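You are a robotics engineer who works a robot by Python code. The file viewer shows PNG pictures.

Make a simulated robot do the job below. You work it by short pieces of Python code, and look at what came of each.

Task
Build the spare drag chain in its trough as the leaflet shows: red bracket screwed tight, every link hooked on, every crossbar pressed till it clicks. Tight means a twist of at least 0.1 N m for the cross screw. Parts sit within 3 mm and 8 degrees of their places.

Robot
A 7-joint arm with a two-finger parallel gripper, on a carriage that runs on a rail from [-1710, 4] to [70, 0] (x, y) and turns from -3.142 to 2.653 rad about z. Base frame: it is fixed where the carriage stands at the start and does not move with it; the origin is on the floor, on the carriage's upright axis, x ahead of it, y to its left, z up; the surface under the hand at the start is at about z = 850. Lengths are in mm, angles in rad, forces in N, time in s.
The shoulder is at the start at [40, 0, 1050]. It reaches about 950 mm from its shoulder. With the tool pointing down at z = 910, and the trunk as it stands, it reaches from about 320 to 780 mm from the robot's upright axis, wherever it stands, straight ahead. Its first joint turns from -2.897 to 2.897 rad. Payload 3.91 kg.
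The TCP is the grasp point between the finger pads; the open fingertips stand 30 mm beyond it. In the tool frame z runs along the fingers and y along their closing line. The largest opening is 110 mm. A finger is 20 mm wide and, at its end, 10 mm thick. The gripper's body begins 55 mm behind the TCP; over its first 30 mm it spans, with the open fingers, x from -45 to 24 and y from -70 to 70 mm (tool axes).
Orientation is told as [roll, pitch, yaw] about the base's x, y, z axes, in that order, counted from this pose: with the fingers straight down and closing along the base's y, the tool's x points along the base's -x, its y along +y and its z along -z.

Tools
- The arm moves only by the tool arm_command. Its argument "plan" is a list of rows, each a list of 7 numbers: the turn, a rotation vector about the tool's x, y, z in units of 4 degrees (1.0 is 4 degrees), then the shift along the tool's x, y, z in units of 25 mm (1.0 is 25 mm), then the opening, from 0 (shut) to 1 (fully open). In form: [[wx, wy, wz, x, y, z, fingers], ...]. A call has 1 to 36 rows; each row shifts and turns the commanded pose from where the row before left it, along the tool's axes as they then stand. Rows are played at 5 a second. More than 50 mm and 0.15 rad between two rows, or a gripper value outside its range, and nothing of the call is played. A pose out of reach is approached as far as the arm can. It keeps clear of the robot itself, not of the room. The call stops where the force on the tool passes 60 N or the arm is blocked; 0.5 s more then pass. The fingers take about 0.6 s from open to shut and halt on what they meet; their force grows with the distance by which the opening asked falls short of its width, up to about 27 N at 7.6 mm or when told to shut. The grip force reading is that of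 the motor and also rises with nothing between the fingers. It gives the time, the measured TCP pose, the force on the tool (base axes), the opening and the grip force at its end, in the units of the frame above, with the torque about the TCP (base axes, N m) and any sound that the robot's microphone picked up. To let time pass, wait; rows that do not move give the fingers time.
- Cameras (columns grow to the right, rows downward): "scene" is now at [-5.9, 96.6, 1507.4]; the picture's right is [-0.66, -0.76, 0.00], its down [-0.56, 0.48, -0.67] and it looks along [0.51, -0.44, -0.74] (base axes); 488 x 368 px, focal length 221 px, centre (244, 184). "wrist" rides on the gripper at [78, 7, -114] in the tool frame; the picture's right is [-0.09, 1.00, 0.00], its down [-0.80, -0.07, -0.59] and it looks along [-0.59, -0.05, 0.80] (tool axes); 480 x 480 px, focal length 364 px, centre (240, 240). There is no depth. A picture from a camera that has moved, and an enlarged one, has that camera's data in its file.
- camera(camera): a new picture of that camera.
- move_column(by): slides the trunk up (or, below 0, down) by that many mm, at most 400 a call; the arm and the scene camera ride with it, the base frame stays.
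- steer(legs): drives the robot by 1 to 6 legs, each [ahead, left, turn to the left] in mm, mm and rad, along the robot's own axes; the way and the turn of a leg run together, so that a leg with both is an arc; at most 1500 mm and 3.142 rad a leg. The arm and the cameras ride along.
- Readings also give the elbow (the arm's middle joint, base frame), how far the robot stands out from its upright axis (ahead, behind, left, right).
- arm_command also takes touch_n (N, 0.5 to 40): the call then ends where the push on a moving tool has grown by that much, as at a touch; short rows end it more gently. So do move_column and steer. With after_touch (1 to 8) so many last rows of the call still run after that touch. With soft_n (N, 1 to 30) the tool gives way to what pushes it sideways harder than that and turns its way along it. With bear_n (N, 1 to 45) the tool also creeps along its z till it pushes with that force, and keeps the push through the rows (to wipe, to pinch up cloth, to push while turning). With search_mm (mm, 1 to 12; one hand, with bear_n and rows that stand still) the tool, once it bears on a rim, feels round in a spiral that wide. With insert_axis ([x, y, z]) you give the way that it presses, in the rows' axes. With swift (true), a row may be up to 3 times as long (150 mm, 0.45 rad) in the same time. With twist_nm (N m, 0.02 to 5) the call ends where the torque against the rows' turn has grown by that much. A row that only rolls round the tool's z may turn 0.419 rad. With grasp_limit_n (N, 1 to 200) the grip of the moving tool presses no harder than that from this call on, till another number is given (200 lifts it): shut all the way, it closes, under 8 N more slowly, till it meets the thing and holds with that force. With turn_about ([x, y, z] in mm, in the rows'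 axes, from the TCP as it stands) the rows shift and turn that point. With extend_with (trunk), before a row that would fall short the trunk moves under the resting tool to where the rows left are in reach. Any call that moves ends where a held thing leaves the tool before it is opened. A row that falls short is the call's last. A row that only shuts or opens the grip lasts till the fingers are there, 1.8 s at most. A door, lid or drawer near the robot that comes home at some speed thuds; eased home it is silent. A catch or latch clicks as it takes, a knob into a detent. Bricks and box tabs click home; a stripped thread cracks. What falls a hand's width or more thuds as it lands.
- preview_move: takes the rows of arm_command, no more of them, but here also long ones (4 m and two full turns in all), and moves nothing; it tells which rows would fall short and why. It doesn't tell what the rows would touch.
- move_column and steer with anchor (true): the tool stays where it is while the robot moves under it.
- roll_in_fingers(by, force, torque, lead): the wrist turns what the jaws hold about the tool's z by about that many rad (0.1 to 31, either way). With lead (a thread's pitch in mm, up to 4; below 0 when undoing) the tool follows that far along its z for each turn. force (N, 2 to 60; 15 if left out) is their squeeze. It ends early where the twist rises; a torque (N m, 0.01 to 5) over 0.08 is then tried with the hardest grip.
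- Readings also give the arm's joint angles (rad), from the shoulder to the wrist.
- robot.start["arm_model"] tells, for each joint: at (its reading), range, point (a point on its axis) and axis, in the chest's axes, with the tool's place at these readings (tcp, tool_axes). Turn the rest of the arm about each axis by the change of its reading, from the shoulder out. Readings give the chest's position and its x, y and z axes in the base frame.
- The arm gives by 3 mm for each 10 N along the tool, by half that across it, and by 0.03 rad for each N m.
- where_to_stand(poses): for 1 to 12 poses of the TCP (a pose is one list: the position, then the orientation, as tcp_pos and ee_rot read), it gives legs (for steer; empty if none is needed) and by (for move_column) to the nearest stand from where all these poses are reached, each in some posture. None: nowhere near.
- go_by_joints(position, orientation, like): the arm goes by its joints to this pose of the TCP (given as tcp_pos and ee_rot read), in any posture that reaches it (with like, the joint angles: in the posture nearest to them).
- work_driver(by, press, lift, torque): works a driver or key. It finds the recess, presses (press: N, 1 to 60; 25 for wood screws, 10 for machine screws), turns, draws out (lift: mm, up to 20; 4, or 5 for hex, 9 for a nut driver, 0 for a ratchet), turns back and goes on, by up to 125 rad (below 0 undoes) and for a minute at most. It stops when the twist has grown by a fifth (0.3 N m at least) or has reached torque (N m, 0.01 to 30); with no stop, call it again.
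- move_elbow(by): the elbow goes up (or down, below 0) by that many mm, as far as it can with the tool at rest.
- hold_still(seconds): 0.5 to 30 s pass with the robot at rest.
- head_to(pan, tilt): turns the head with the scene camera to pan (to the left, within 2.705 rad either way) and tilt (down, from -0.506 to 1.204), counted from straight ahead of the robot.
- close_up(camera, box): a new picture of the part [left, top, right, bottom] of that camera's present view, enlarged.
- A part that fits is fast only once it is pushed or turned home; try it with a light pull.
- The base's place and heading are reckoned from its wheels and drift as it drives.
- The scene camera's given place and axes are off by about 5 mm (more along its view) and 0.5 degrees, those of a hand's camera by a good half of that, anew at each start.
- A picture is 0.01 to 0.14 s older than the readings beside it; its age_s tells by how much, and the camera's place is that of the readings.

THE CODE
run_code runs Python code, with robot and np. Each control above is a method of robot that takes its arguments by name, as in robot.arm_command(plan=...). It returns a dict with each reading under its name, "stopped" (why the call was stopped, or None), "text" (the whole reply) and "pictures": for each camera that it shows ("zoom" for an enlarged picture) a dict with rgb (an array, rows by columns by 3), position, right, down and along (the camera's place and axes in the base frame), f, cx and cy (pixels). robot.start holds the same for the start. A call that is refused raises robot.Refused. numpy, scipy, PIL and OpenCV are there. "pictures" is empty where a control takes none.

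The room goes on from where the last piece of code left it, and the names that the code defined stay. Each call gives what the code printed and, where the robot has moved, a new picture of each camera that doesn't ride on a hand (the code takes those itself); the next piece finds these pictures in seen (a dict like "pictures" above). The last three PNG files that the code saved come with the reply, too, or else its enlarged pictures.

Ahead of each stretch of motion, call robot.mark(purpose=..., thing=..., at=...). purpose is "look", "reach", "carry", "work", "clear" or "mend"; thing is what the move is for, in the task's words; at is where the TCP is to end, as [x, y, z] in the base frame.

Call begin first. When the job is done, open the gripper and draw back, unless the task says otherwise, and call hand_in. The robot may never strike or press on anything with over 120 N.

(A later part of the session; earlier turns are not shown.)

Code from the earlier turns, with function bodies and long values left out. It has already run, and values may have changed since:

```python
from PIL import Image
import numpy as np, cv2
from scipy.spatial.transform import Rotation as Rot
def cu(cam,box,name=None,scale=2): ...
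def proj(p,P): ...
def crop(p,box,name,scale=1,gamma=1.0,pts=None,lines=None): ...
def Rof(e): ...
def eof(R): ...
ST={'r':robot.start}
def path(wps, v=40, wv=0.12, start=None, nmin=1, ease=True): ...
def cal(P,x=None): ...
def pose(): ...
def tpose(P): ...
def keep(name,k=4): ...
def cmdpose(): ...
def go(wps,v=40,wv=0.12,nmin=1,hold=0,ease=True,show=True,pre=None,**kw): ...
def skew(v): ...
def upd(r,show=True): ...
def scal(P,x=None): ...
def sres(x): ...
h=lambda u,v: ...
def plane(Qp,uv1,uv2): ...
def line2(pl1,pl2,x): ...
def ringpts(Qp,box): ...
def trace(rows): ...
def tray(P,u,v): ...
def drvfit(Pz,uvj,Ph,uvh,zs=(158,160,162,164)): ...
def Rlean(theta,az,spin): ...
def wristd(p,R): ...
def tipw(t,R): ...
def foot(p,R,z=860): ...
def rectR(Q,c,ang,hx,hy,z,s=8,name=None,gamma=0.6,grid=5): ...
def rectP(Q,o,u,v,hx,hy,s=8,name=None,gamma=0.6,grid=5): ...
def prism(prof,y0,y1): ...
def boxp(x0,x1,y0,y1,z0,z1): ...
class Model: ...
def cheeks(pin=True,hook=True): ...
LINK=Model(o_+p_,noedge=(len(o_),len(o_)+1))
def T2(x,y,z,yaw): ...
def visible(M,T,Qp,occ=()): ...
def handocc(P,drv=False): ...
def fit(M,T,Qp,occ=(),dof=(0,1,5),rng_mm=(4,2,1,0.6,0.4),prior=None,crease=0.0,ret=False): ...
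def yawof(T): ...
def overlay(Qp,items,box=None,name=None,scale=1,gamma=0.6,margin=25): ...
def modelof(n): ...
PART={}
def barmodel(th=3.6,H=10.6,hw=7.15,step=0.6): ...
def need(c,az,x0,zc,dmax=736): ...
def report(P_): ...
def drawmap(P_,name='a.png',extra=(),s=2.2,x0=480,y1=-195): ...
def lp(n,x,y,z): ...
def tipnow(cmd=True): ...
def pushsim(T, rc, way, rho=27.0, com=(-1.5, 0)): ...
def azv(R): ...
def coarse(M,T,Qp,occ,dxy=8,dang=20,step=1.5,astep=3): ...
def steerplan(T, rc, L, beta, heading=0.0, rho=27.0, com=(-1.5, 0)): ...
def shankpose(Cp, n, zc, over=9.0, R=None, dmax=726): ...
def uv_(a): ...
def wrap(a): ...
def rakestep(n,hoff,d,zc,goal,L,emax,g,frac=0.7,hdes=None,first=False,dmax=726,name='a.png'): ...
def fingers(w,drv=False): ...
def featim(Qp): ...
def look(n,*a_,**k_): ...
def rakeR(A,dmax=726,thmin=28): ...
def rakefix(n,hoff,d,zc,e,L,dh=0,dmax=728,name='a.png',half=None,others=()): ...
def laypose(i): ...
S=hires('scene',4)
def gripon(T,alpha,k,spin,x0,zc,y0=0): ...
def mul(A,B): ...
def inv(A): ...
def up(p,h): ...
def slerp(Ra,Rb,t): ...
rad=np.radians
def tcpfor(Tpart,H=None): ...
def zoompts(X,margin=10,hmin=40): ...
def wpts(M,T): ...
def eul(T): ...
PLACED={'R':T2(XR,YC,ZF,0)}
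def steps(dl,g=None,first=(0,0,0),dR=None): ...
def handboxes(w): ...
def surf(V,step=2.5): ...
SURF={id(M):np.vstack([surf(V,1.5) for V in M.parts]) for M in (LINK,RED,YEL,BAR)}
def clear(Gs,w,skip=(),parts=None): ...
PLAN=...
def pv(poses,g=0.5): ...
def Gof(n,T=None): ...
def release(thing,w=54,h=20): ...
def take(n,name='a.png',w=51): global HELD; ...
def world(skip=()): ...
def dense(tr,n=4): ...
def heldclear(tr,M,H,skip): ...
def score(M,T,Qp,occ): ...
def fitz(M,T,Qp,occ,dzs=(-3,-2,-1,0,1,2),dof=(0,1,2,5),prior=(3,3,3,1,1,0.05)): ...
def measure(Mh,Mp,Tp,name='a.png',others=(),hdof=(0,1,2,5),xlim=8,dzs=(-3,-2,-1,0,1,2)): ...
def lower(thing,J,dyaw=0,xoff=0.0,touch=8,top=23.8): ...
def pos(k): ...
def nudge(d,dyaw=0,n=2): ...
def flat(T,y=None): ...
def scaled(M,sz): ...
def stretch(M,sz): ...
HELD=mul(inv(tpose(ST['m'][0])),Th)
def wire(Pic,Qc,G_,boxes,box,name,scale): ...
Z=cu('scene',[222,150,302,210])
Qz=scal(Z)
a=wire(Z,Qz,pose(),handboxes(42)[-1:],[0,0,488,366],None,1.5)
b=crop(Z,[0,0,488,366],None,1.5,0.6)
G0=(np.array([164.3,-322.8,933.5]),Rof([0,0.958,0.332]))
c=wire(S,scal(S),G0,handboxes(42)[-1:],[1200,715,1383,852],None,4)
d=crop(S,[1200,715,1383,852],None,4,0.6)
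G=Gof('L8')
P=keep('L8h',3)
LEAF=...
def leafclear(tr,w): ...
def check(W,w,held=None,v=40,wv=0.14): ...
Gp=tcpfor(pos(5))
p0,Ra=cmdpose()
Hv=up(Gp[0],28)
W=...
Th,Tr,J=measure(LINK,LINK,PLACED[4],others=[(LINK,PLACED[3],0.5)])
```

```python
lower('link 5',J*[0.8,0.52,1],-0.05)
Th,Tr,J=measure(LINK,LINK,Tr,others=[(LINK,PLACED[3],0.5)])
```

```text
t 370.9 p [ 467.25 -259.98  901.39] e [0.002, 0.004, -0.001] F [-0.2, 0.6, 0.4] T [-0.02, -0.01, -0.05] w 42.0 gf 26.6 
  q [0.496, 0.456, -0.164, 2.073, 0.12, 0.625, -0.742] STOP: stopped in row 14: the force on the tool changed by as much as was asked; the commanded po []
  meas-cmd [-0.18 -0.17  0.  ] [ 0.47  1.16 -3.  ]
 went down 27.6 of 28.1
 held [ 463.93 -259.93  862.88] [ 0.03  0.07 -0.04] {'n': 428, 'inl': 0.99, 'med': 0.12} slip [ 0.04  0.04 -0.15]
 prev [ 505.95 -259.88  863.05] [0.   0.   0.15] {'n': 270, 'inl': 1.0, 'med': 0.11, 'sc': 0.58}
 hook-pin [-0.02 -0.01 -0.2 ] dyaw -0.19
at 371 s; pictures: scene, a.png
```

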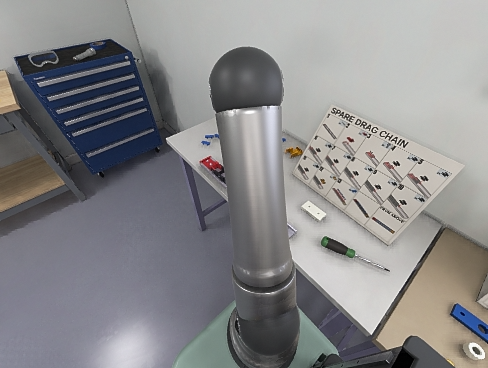

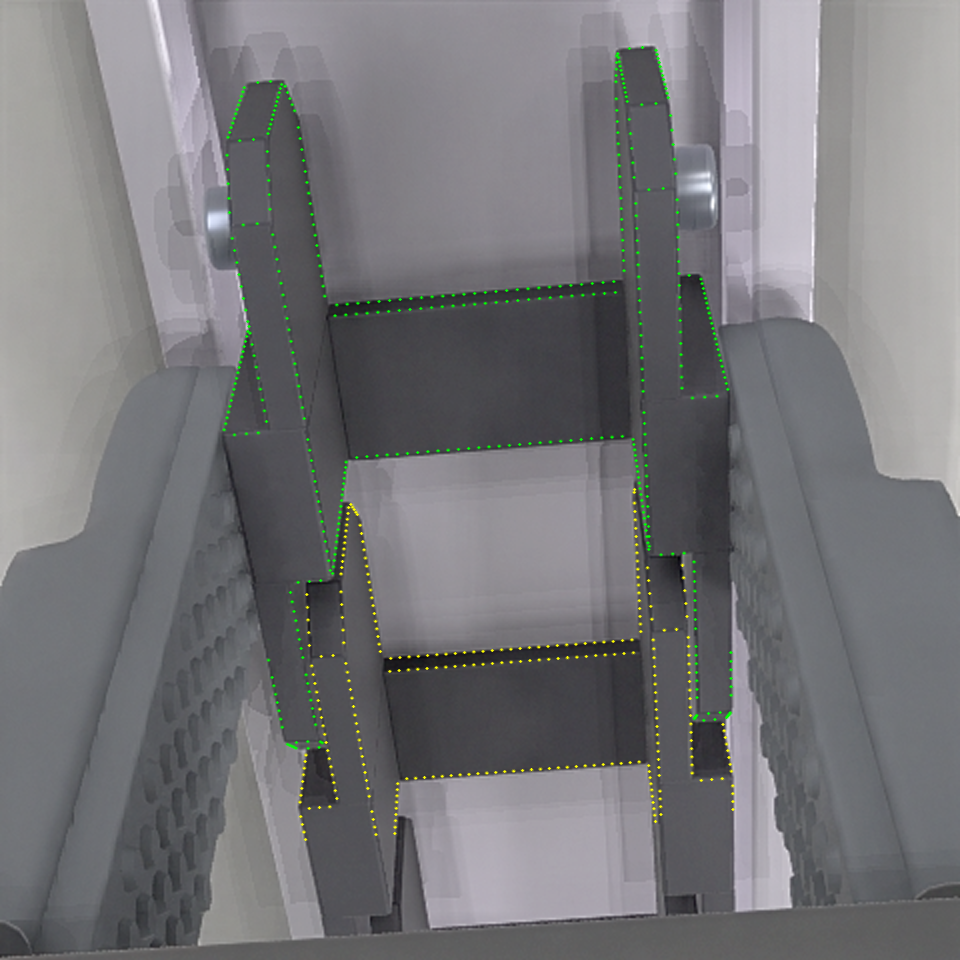

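```python
PLACED[4]=flat(Tr);PLACED[5]=flat(Th)
G=Gof('L5');release('link 5');p0,Ra=cmdpose()
W=[(p0+[8,-12,18],slerp(Ra,G[1],0.05),54),([565,-405,952],slerp(Ra,G[1],0.55),54),(G[0]+[-10,16,44],slerp(Ra,G[1],0.95),54),(G[0]+[0,0,28],G[1],54)]
check(W,54)
robot.mark(purpose='reach',thing='link 6',at=[float(v) for v in G[0].round(1)])
go(W,v=42,wv=0.14)
look('L5',name='a.png',dxy=4,dang=6,dof=(0,1,2,5),crease=0.5)
P=keep('L5h',3); Image.fromarray(P['rgb'][:990]).save('b.png')
```

```text
t 372.3 p [ 466.24 -259.43  920.79] e [0.001, 0.005, 0.008] F [-0.6, 0.4, 0.0] T [-0.01, 0.01, -0.01] w 54.2 gf 0.0 
  q [0.49, 0.414, -0.171, 2.066, 0.106, 0.674, -0.738] STOP: None []
  meas-cmd [-1.18  0.39 -0.6 ] [0.14 2.06 5.47]
11 rows; hand {4: 9.2, 5: 9.2, 'L5': 11.0} leaflet 70.1 held  every row is in reach
t 374.8 p [ 645.   -547.34  918.46] e [0.003, -0.228, -0.345] F [-0.6, -0.2, -0.2] T [0.01, 0.01, -0.03] w 54.2 gf 0.1 
  q [0.777, 1.161, -0.171, 0.661, 0.293, 1.136, -0.583] STOP: None []
  meas-cmd [ 0.11  0.61 -1.32] [ 2.83 -1.95  3.19]
  L5 [ 650.48 -550.61  850.24] 160.2 {'n': 560, 'inl': 0.98, 'med': 0.12} moved [-1.  -0.3 -1.1] [0.  0.  0.1]
at 375 s; pictures: scene, a.png, b.png
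```

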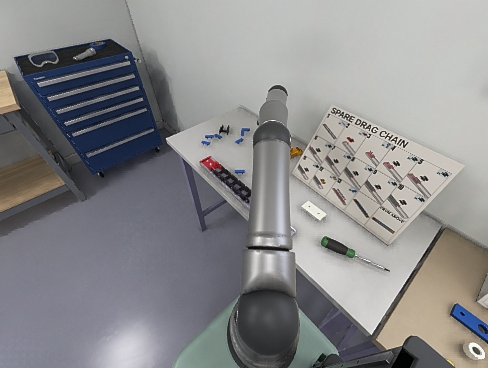

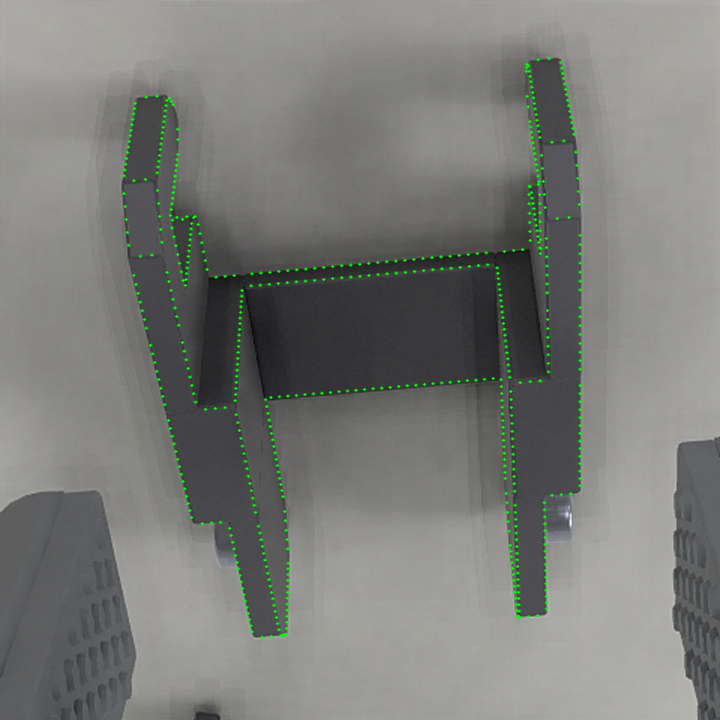

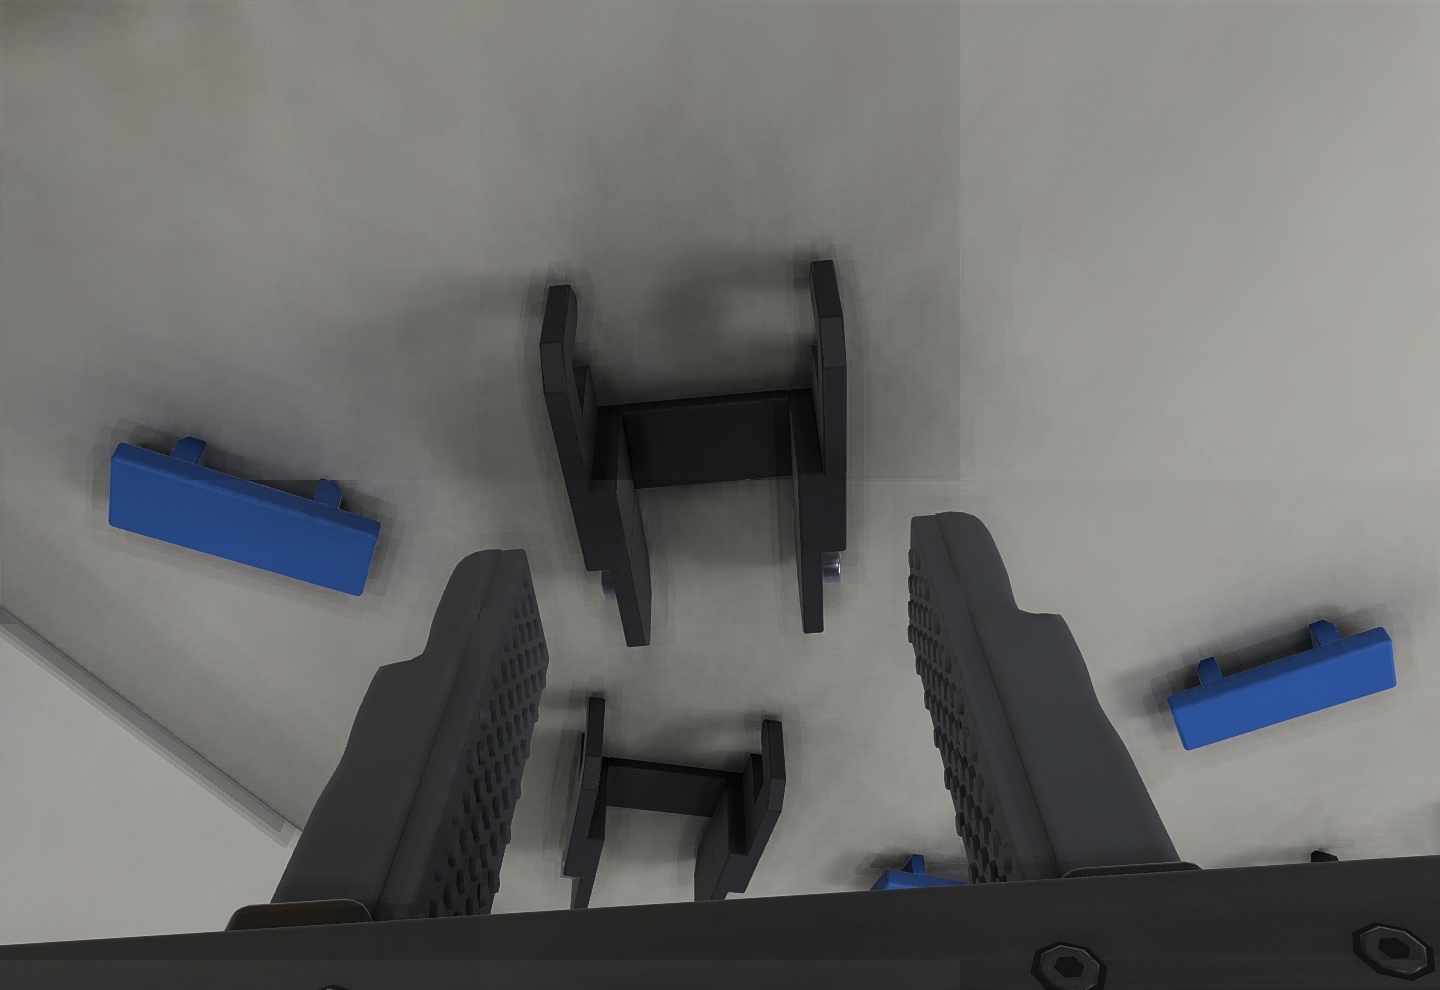

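```python
look('B7',name='c.png',dxy=4,dang=6,dof=(0,1,2,5),scale=2);ST['picB7']=ST['look']
take('L5',name=None)
Gp=tcpfor(pos(6)); p0,Ra=cmdpose();Hv=up(Gp[0],28)
W=[(p0+[-4,8,26],slerp(Ra,Gp[1],0.04),0),([545,-385,Hv[2]+14],slerp(Ra,Gp[1],0.55),0),(Hv+[6,-14,8],slerp(Ra,Gp[1],0.97),0),(Hv,Gp[1],0)]
check(W,42,'L5')
robot.mark(purpose='carry',thing='link 6',at=[float(v) for v in Gp[0].round(1)])
go(W,v=40,wv=0.14,hold=2); del PART['L5']
Th,Tr,J=measure(LINK,LINK,PLACED[5],others=[(LINK,PLACED[4],0.5)])
```

```text
B7 [ 626.34 -628.21  849.48] -49.2 {'n': 232, 'inl': 0.97, 'med': 0.08} moved [-2.   2.5 -1.8] [0.  0.  0.3]
t 375.7 p [ 644.15 -548.01  890.79] e [0.003, -0.229, -0.346] F [1.1, -0.2, -0.4] T [0.03, 0.02, 0.02] w 51.2 gf 0.1 
  q [0.778, 1.183, -0.164, 0.695, 0.295, 1.08, -0.595] STOP: None []
  meas-cmd [0.26 0.23 0.07] [ 2.07 -3.43  0.99]
t 376.5 p [ 644.05 -548.01  890.61] e [0.003, -0.229, -0.346] F [-0.3, 0.3, 0.1] T [-0.01, -0.02, -0.03] w 42.2 gf 26.3 
  q [0.778, 1.183, -0.164, 0.696, 0.295, 1.079, -0.595] STOP: None ['mean force: [-0.11, -0.14, -0.2]']
  meas-cmd [ 0.13  0.21 -0.13] [ 1.96 -3.35  0.9 ]
  L5 [ 651.16 -550.46  850.05] 160.3 {'n': 521, 'inl': 0.98, 'med': 0.12} moved [ 0.7  0.1 -0.2] [0.  0.  0.2]
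 HELD [ 1.9  -0.03 41.21] nominal [ 2.28  0.   41.02] [-0.12  0.2   0.1 ]
 6dof [ 651.21 -550.37  850.06] [ -0.4    0.14 160.43] {'n': 522, 'inl': 0.98, 'med': 0.11}
22 rows; hand {'table': 12.5, 5: 11.0} leaflet 63.7 held {4: 17.2, 5: 4.2} every row is in reach
t 381.4 p [ 428.56 -260.06  931.46] e [0.001, -0.227, 3.139] F [0.2, 0.1, 0.2] T [0.01, 0.01, 0.0] w 42.2 gf 27.5 
  q [-0.232, 0.714, -1.108, 2.044, 0.562, 0.991, 1.962] STOP: None ['mean force: [-0.43, 0.46, 0.09]']
  meas-cmd [-0.45 -0.85  0.6 ] [ 2.26 -2.43 -1.02]
 held [ 421.39 -260.07  889.62] [ 0.13 -0.14  0.01] {'n': 505, 'inl': 0.96, 'med': 0.1} slip [0.52 0.02 1.18]
 prev [ 464.8  -259.39  863.36] [0.   0.   0.06] {'n': 354, 'inl': 0.97, 'med': 0.11, 'sc': 0.55}
 hook-pin [-1.41 -0.65 26.31] dyaw -0.05
at 381 s; pictures: scene, c.png, a.png
```

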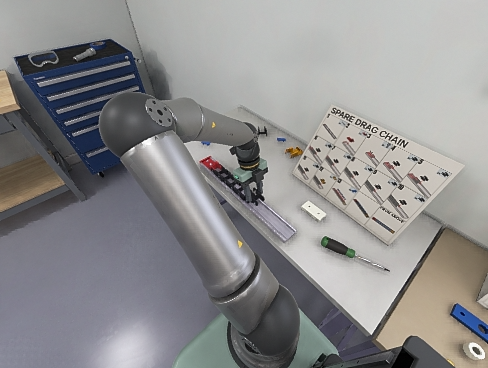

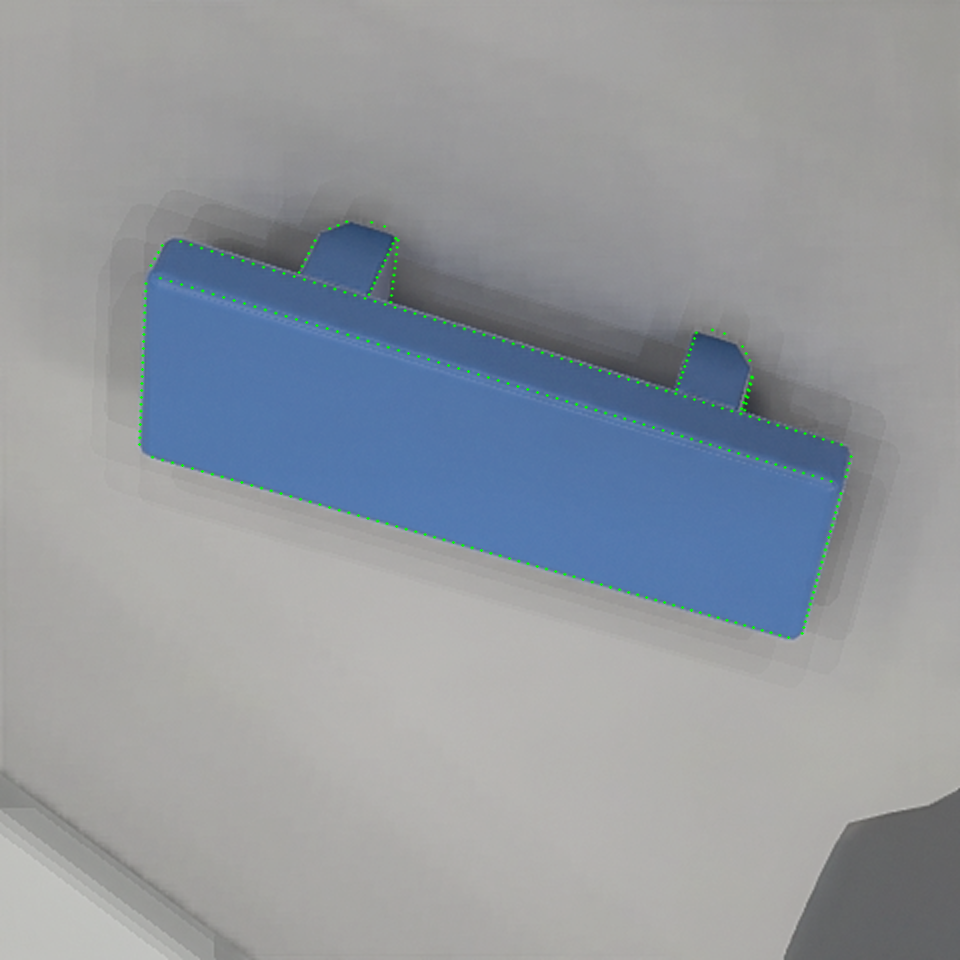

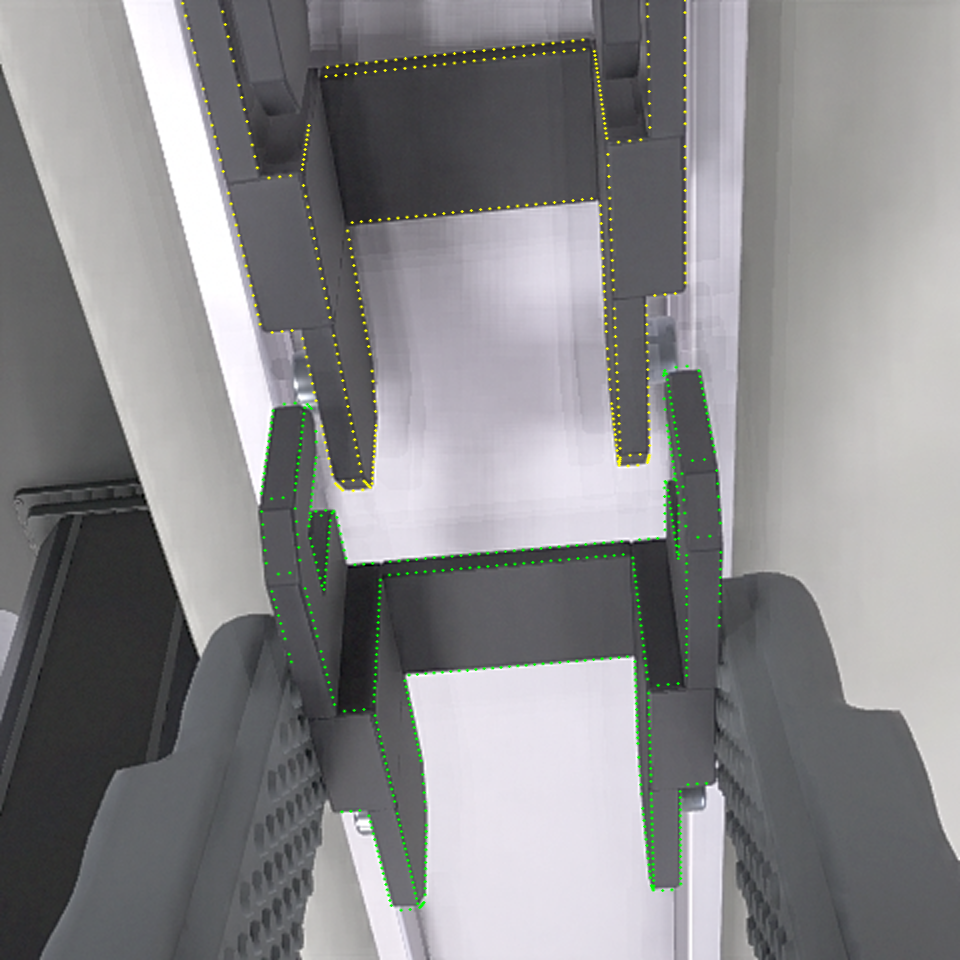

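```python
P=zoompts(wpts(LINK,Th));Qp=cal(P);occ=handocc(P);T0=mul(tpose(P),HELD)
ims=[overlay(Qp,[(LINK,T0,occ)],[0,0,480,480],None,1.5)]
for rg in [(0.5,0.4),(1.5,1,0.6,0.4)]:
    T6,inf=fit(LINK,T0,Qp,occ,dof=range(6),rng_mm=rg,crease=0.8);print(T6[0],eul(T6),inf,score(LINK,T6,Qp,occ),score(LINK,T0,Qp,occ),T0[0],eul(T0))
ims.append(overlay(Qp,[(LINK,T6,occ)],[0,0,480,480],None,1.5));Image.fromarray(np.hstack(ims)).save('a.png')
```

```text
[ 421.51 -260.13  889.81] [-0.28 -1.84  0.05] {'n': 524, 'inl': 0.99, 'med': 0.08} 0.5856820809135618 0.3958138349358795 [ 421.14 -260.05  890.88] [ 0.13 -0.14 -0.06]
[ 421.63 -260.14  889.72] [-0.35 -2.04  0.03] {'n': 525, 'inl': 0.98, 'med': 0.1} 0.5816328633259303 0.3958138349358795 [ 421.14 -260.05  890.88] [ 0.13 -0.14 -0.06]
at 381 s; pictures: a.png
```

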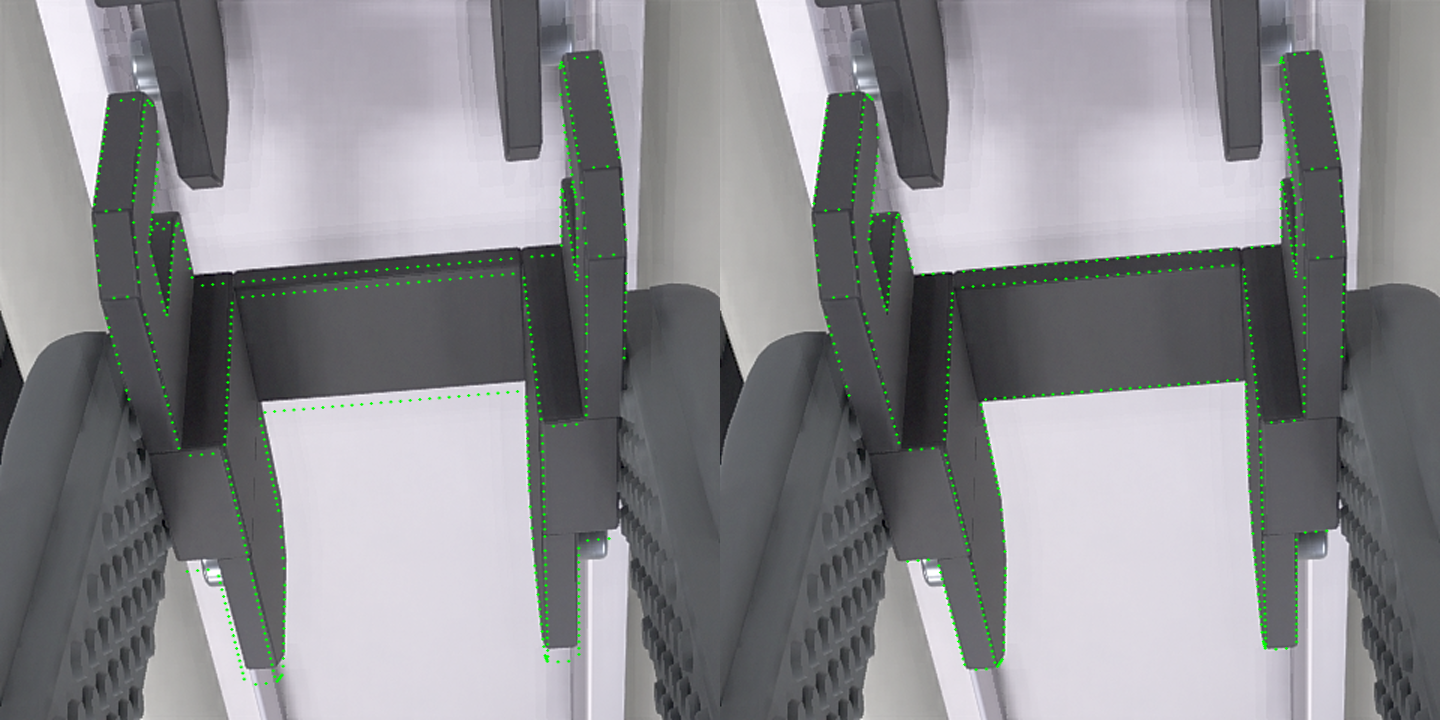

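```python
HELD=mul(inv(tpose(P)),(T6[0],Rot.from_euler('xyz',rad([0,-1.85,0.04])).as_matrix()))
def shiftheld(d,rv=(0,0,0),n=2):
    p,R=cmdpose();c=mul((p,R),HELD)[0];dR=Rot.from_rotvec(rad(np.array(rv,float))).as_matrix()
    go([(c+dR@(p-c)+np.array(d,float),dR@R,None)],nmin=n,ease=False)
shiftheld([0.7,0.55,-1.2],(0,1.85,0))
Th,Tr,J=measure(LINK,LINK,Tr,others=[(LINK,PLACED[4],0.5)],hdof=(0,1,2,4,5))
```

```text
t 382.1 p [ 431.32 -258.74  929.63] e [-0.003, -0.258, 3.138] F [0.6, -0.2, -0.2] T [0.01, 0.0, -0.02] w 42.2 gf 27.0 
  q [-0.232, 0.738, -1.105, 2.023, 0.55, 1.019, 1.979] STOP: None []
  meas-cmd [0.31 0.01 0.1 ] [ 5.67 -3.38 -2.6 ]
 held [ 423.1 -258.6  888.2] [ 0.21  0.07 -0.1 ] {'n': 514, 'inl': 0.97, 'med': 0.1} slip [-0.01 -0.06 -0.07]
 prev [ 465.17 -259.38  863.12] [0.   0.   0.07] {'n': 352, 'inl': 0.98, 'med': 0.12, 'sc': 0.56}
 hook-pin [-0.06  0.78 25.05] dyaw -0.17
at 382 s; pictures: scene, a.png
```

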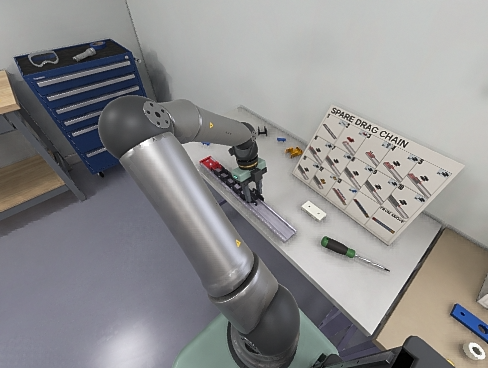

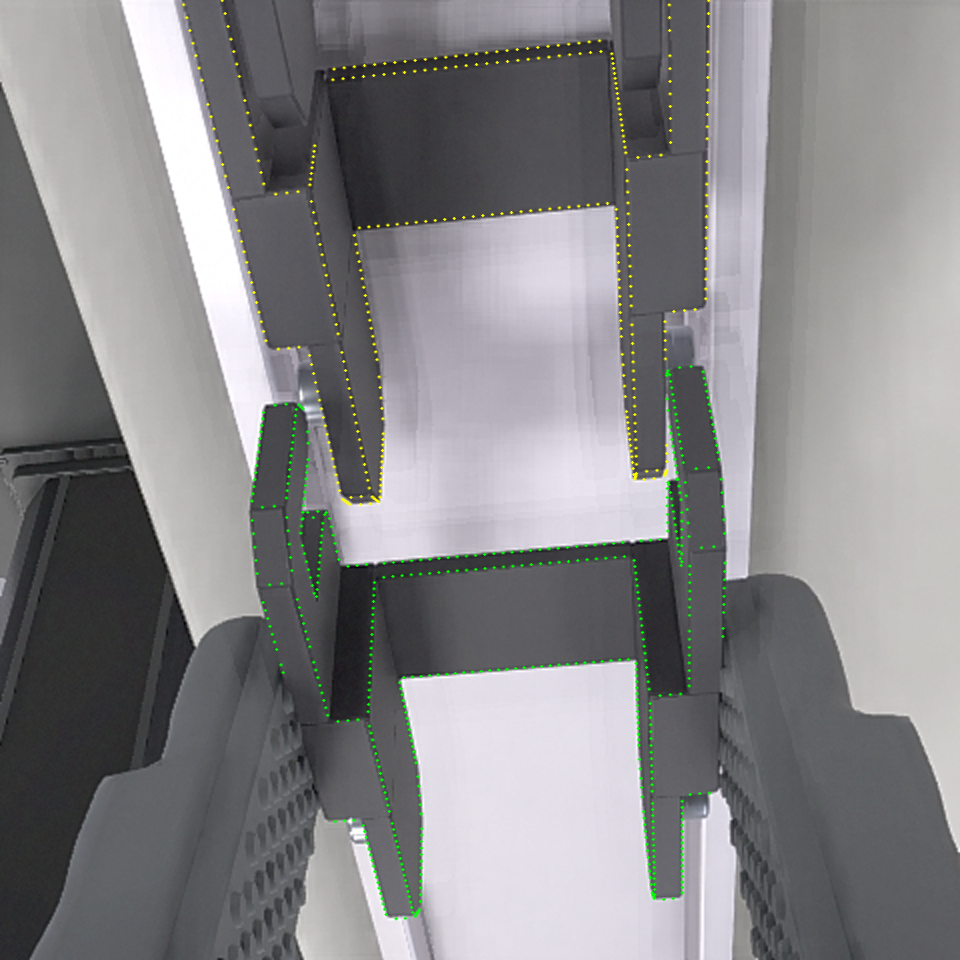

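```python
lower('link 6',np.array([0.3,0.42,J[2]]),-0.1)
Th,Tr,J=measure(LINK,LINK,Tr,others=[(LINK,PLACED[4],0.5)],hdof=(0,1,2,4,5))
```

```text
t 385.2 p [ 430.83 -260.06  903.9 ] e [-0.001, -0.263, 3.138] F [0.6, -0.2, 0.9] T [0.02, 0.03, 0.0] w 42.2 gf 26.8 
  q [-0.199, 0.78, -1.056, 2.03, 0.59, 0.974, 1.962] STOP: stopped in row 13: the force on the tool changed by as much as was asked; the commanded po []
  meas-cmd [ 0.08 -0.88  0.  ] [ 4.01  1.3  -3.73]
 went down 25.7 of 25.1
 held [ 422.84 -259.99  862.97] [ 0.12  0.4  -0.06] {'n': 350, 'inl': 0.98, 'med': 0.1} slip [ 0.28 -0.06 -0.62]
 prev [ 464.94 -260.02  862.97] [0.   0.   0.01] {'n': 370, 'inl': 0.94, 'med': 0.13, 'sc': 0.52}
 hook-pin [-0.1   0.01 -0.15] dyaw -0.07
at 385 s; pictures: scene, a.png
```

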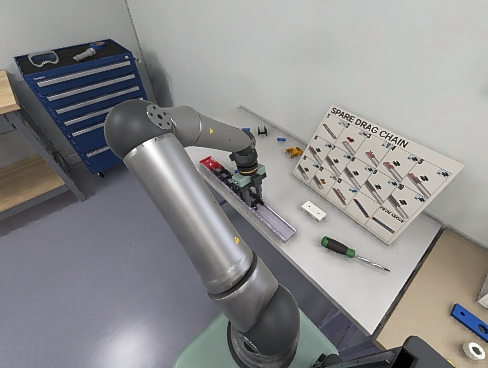

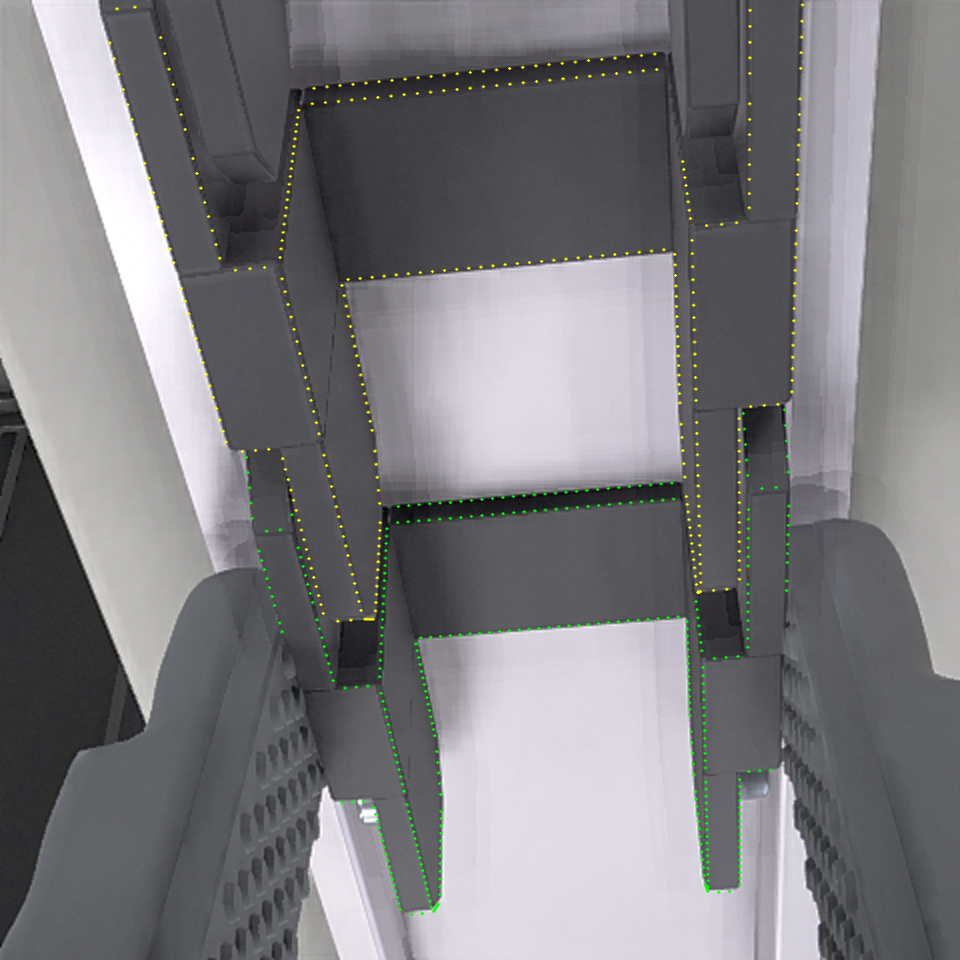

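```python
PLACED[5]=flat(Tr,-259.6);PLACED[6]=flat(Th,-259.6)
G=Gof('L4');release('link 6');p0,Ra=cmdpose()
W=[(p0+[8,-12,18],slerp(Ra,G[1],0.05),54),([585,-425,955],slerp(Ra,G[1],0.55),54),(G[0]+[-22,20,44],slerp(Ra,G[1],0.96),54),(G[0]+[-2,2,28],G[1],54)]
check(W,54)
robot.mark(purpose='reach',thing='link 7',at=[float(v) for v in G[0].round(1)])
go(W,v=42,wv=0.14)
look('L4',name='a.png',dxy=4,dang=6,dof=(0,1,2,5),crease=0.5)
P=keep('L4h',2); Image.fromarray(P['rgb'][:660]).save('b.png')
```

```text
t 386.7 p [ 430.87 -259.46  923.68] e [0.001, -0.259, -3.14] F [0.1, 0.1, 0.3] T [0.04, -0.01, 0.0] w 54.0 gf 0.1 
  q [-0.227, 0.745, -1.094, 2.028, 0.555, 1.002, 1.974] STOP: None []
  meas-cmd [ 0.12 -0.22 -0.23] [ 1.67 -3.06  2.15]
20 rows; hand {5: 8.3, 6: 7.3, 'L4': 9.5} leaflet 88.7 held  every row is in reach
t 391.2 p [ 721.29 -591.37  919.15] e [0.003, -0.644, -0.658] F [0.3, 0.3, 0.0] T [-0.02, -0.01, 0.0] w 54.0 gf 0.0 
  q [0.792, 1.216, -0.005, 0.641, 0.148, 0.651, -0.223] STOP: None []
  meas-cmd [-0.72  0.51  0.87] [ 2.93 -0.59 -2.48]
  L4 [ 735.08 -602.98  850.53] 142.7 {'n': 529, 'inl': 0.98, 'med': 0.1} moved [-0.9  0.1 -0.8] [0.  0.  0.1]
at 391 s; pictures: scene, a.png, b.png
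```

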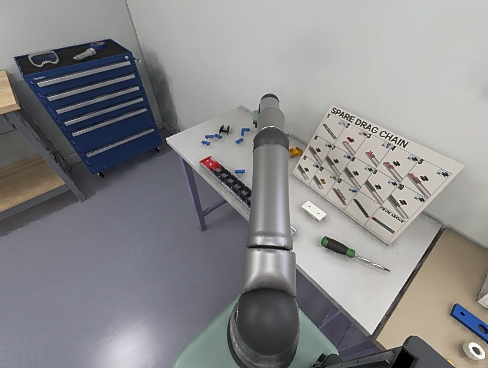

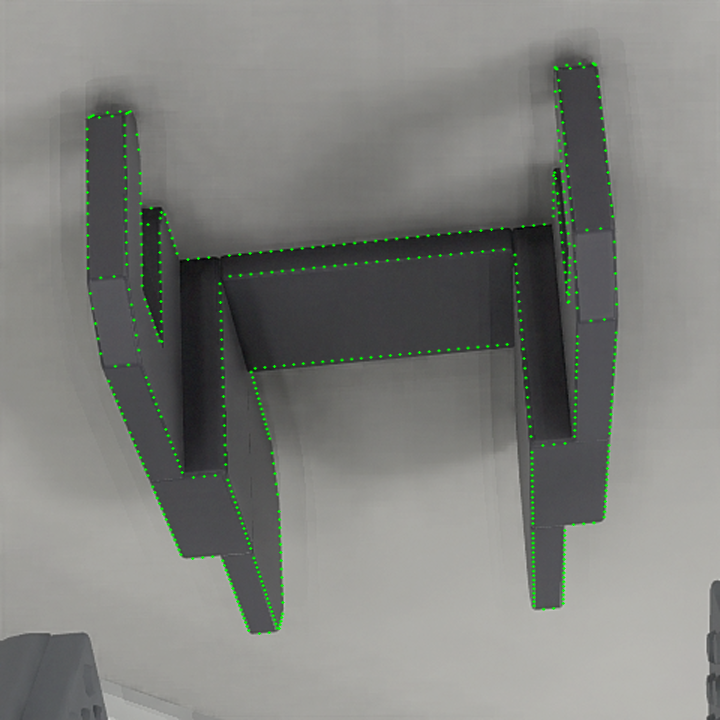

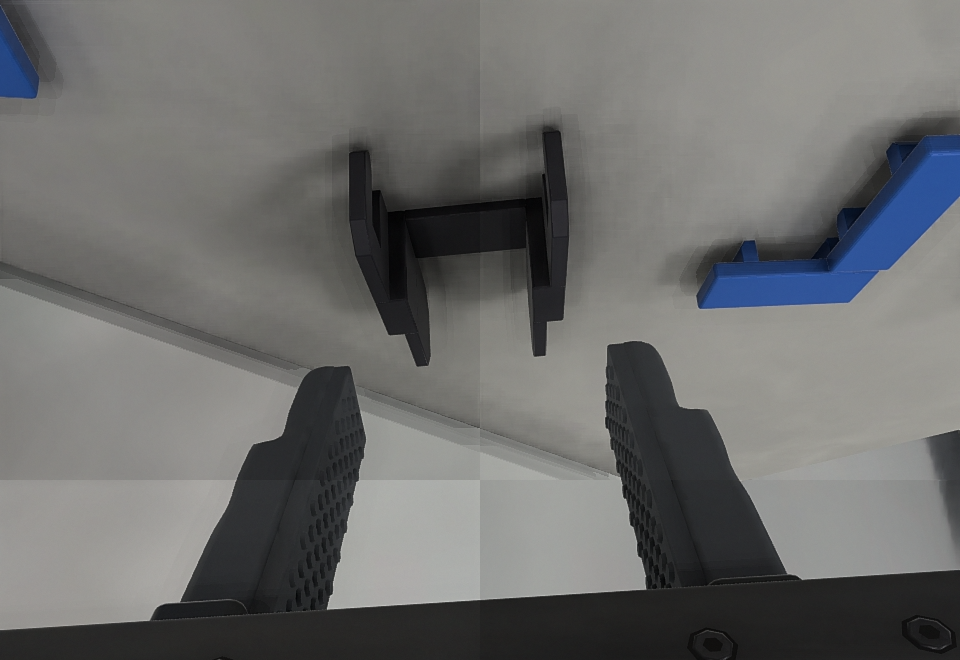

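```python
ims=[look('B1',dxy=4,dang=6,dof=(0,1,2,5),others=['B4'],scale=1.4),look('B4',dxy=4,dang=6,dof=(0,1,2,5),others=['B1'],scale=1.4)];Image.fromarray(np.hstack(ims)).save('c.png')
take('L4',name=None)
Gp=tcpfor(pos(7)); p0,Ra=cmdpose();Hv=up(Gp[0],28)
W=[(p0+[-10,8,26],slerp(Ra,Gp[1],0.03),0),([570,-410,Hv[2]+18],slerp(Ra,Gp[1],0.55),0),(Hv+[10,-18,11],slerp(Ra,Gp[1],0.97),0),(Hv,Gp[1],0)]
check(W,42,'L4')
robot.mark(purpose='carry',thing='link 7',at=[float(v) for v in Gp[0].round(1)])
go(W,v=40,wv=0.14,hold=2); del PART['L4']
Th,Tr,J=measure(LINK,LINK,PLACED[6],others=[(LINK,PLACED[5],0.5)],hdof=(0,1,2,4,5))
```

```text
B1 [ 800.02 -551.11  853.2 ] 137.4 {'n': 185, 'inl': 0.94, 'med': 0.05} moved [-7.7  2.5  1.9] [ 0.   0.  -0.1]
  B4 [ 790.9  -522.12  852.04] 47.3 {'n': 141, 'inl': 0.96, 'med': 0.04} moved [-2.5  0.6  1. ] [ 0.   0.  -0.1]
t 392.1 p [ 723.4  -593.63  890.3 ] e [0.004, -0.645, -0.658] F [0.3, 0.6, -0.7] T [0.01, -0.01, 0.0] w 50.6 gf 0.1 
  q [0.792, 1.269, -0.002, 0.614, 0.15, 0.623, -0.229] STOP: None []
  meas-cmd [0.31 0.22 0.79] [ 2.91 -1.61 -4.5 ]
t 392.9 p [ 723.44 -593.71  889.64] e [0.004, -0.645, -0.658] F [0.9, -0.2, 0.9] T [-0.01, -0.01, 0.01] w 42.2 gf 27.3 
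  q [0.792, 1.271, -0.002, 0.613, 0.15, 0.623, -0.229] STOP: None ['mean force: [0.07, 0.24, 0.1]']
  meas-cmd [ 0.33  0.12 -0.07] [ 3.18 -1.18 -4.49]
  L4 [ 735.74 -603.1   850.21] 142.6 {'n': 533, 'inl': 0.94, 'med': 0.09} moved [ 0.7 -0.1 -0.3] [ 0.   0.  -0.1]
 HELD [11.34 -0.07 40.81] nominal [11.42 -0.   40.2 ] [-0.18  0.07  0.19]
 6dof [ 735.79 -603.1   850.21] [ -0.08   0.1  142.64] {'n': 532, 'inl': 0.97, 'med': 0.09}
21 rows; hand {'table': 13.2, 6: 16.7} leaflet 90.4 held {5: 18.1, 6: 4.2} every row is in reach
t 397.6 p [ 395.67 -259.55  929.24] e [-0.001, -0.645, 3.133] F [0.3, 0.1, 0.9] T [0.02, 0.0, -0.03] w 42.2 gf 27.1 
  q [-0.278, 0.988, -1.201, 1.936, 0.419, 1.269, 2.002] STOP: None ['mean force: [0.06, 0.33, -0.37]']
  meas-cmd [ 0.7  -0.27 -0.5 ] [ 4.13 -0.39 -5.92]
 held [ 380.22 -259.3   889.72] [ 0.24  0.25 -0.32] {'n': 529, 'inl': 0.96, 'med': 0.1} slip [ 0.05 -0.01  0.06]
 prev [ 423.01 -259.97  862.36] [ 0.    0.   -0.01] {'n': 367, 'inl': 0.97, 'med': 0.11, 'sc': 0.62}
 hook-pin [-0.79  0.54 27.26] dyaw -0.31
at 398 s; pictures: scene, c.png, a.png
```

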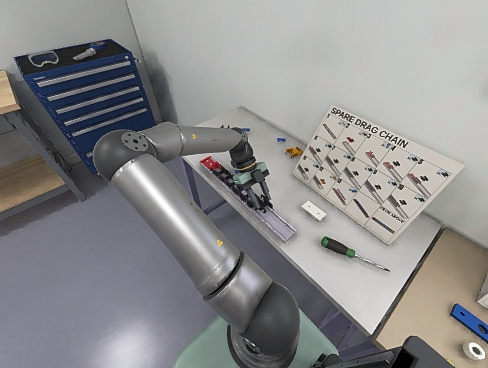

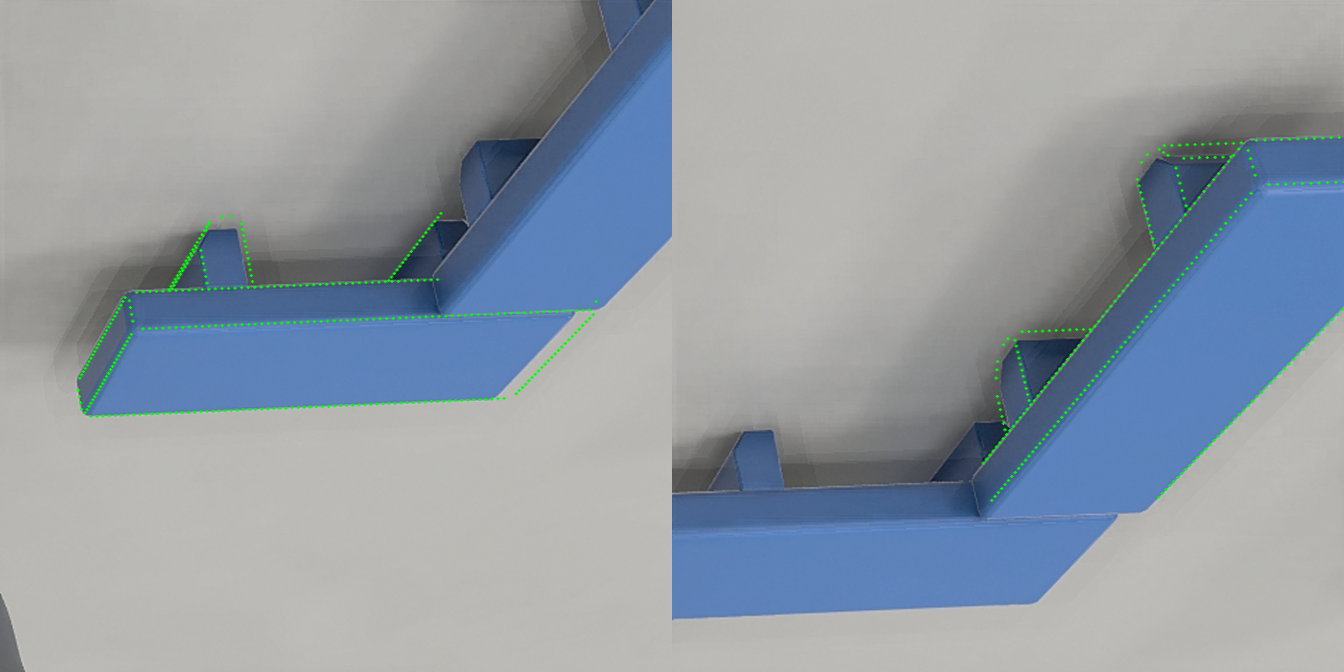

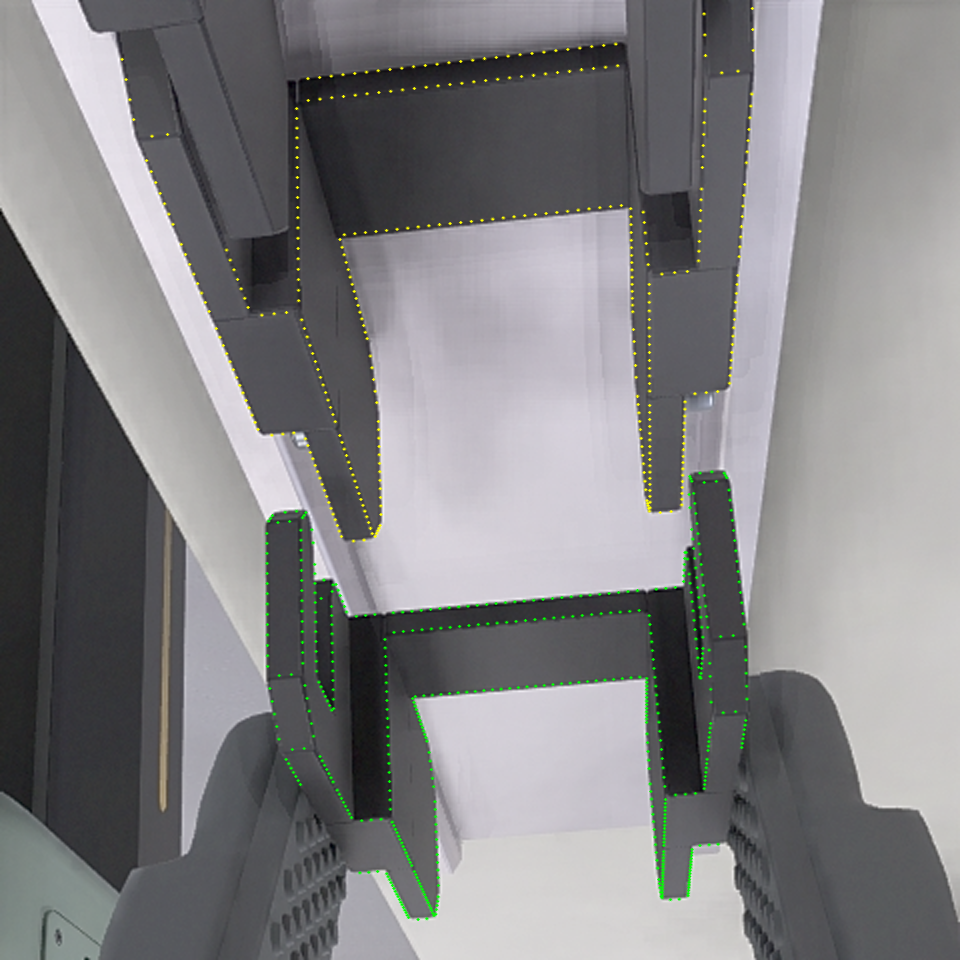

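```python
PART['B1']=T2(806.3,-553.5,850.6,rad(137.4));PART['B4']=T2(794.8,-522.8,850.6,rad(47.4))
lower('link 7',np.array([-0.3,0.28,J[2]]),-0.3)
Th,Tr,J=measure(LINK,LINK,Tr,others=[(LINK,PLACED[5],0.5)],hdof=(0,1,2,4,5))
```

```text
t 400.8 p [ 397.43 -259.13  901.62] e [-0.0, -0.645, -3.141] F [0.1, 0.3, 1.3] T [-0.01, 0.02, 0.01] w 42.2 gf 26.5 
  q [-0.257, 1.026, -1.154, 1.939, 0.454, 1.22, 2.002] STOP: stopped in row 14: the force on the tool changed by as much as was asked; the commanded po []
  meas-cmd [2.09 0.47 0.  ] [ 3.62 -0.2  -1.62]
 went down 28.0 of 27.3
 held [ 381.54 -259.    862.02] [0.21 0.23 0.3 ] {'n': 323, 'inl': 0.98, 'med': 0.1} slip [-0.25 -0.05  0.39]
 prev [ 423.77 -259.05  862.19] [0.   0.   0.07] {'n': 362, 'inl': 0.91, 'med': 0.08, 'sc': 0.52}
 hook-pin [-0.24  0.18 -0.26] dyaw 0.23
at 401 s; pictures: scene, a.png
```

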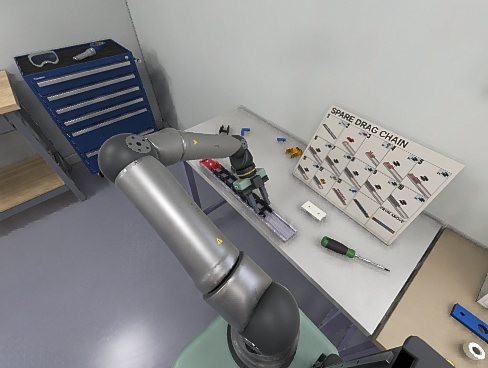

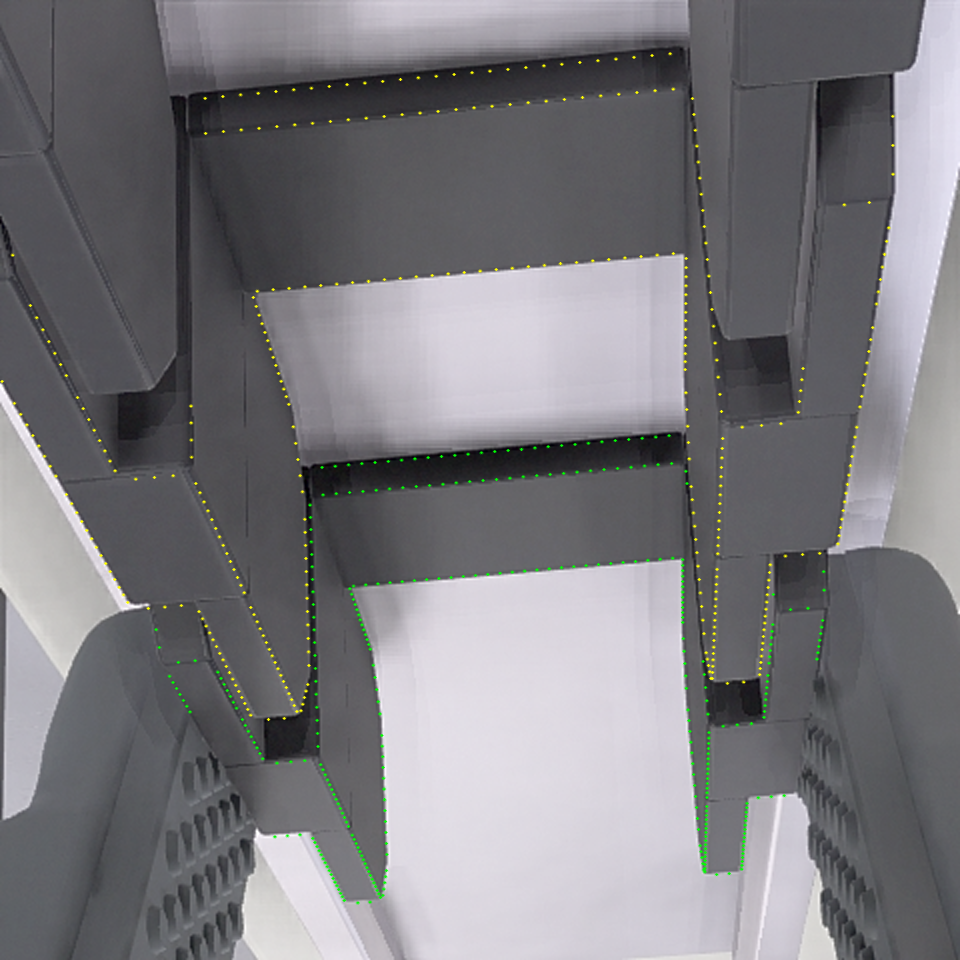

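```python
PLACED[6]=flat(Tr,-259.4);PLACED[7]=flat(Th,-259.4)
G=Gof('L2');release('link 7');p0,Ra=cmdpose()
print(wristd(*G),clear([G],52))
W=[(p0+[10,-12,18],slerp(Ra,G[1],0.05),54),([640,-365,962],slerp(Ra,G[1],0.55),54),(G[0]+[-30,18,44],slerp(Ra,G[1],0.96),54),(G[0]+[-4,4,28],G[1],54)]
check(W,54)
robot.mark(purpose='reach',thing='link 8',at=[float(v) for v in G[0].round(1)])
go(W,v=42,wv=0.14)
look('L2',name='a.png',dxy=4,dang=6,dof=(0,1,2,5),crease=0.5)
P=keep('L2h',2); Image.fromarray(P['rgb'][:660]).save('b.png');print(wristd(*Gof('L2')),clear([Gof('L2')],51))
```

```text
t 402.2 p [ 395.46 -259.64  920.86] e [-0.0, -0.643, -3.141] F [0.3, -0.2, 0.0] T [0.02, -0.02, 0.01] w 54.2 gf 0.1 
  q [-0.272, 0.997, -1.185, 1.939, 0.426, 1.248, 1.998] STOP: None []
  meas-cmd [-0.06 -0.12 -0.76] [ 3.38 -1.5  -1.29]
729.9348898127331 {'table': 8.9, 'L2': 4.7, 'B3': 20.1}
19 rows; hand {5: 24.6, 6: 12.6, 7: 5.8, 'L2': 9.4} leaflet 140.1 held  every row is in reach
t 406.5 p [ 856.22 -451.46  917.15] e [0.006, -0.854, -0.898] F [0.3, -0.2, -0.4] T [-0.03, -0.04, 0.05] w 54.2 gf 0.0 
  q [0.333, 1.283, -0.466, 0.66, 0.021, 0.471, 0.585] STOP: None []
  meas-cmd [-0.18 -1.27  1.69] [ 3.62 -2.48 -1.57]
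  L2 [ 873.79 -468.96  850.  ] 129.0 {'n': 576, 'inl': 0.93, 'med': 0.1} moved [ 1.4  0.1 -1.2] [0.  0.  0.1]
731.0903551519312 {'table': 7.7, 'L2': 4.2, 'B3': 19.7}
at 406 s; pictures: scene, a.png, b.png
```

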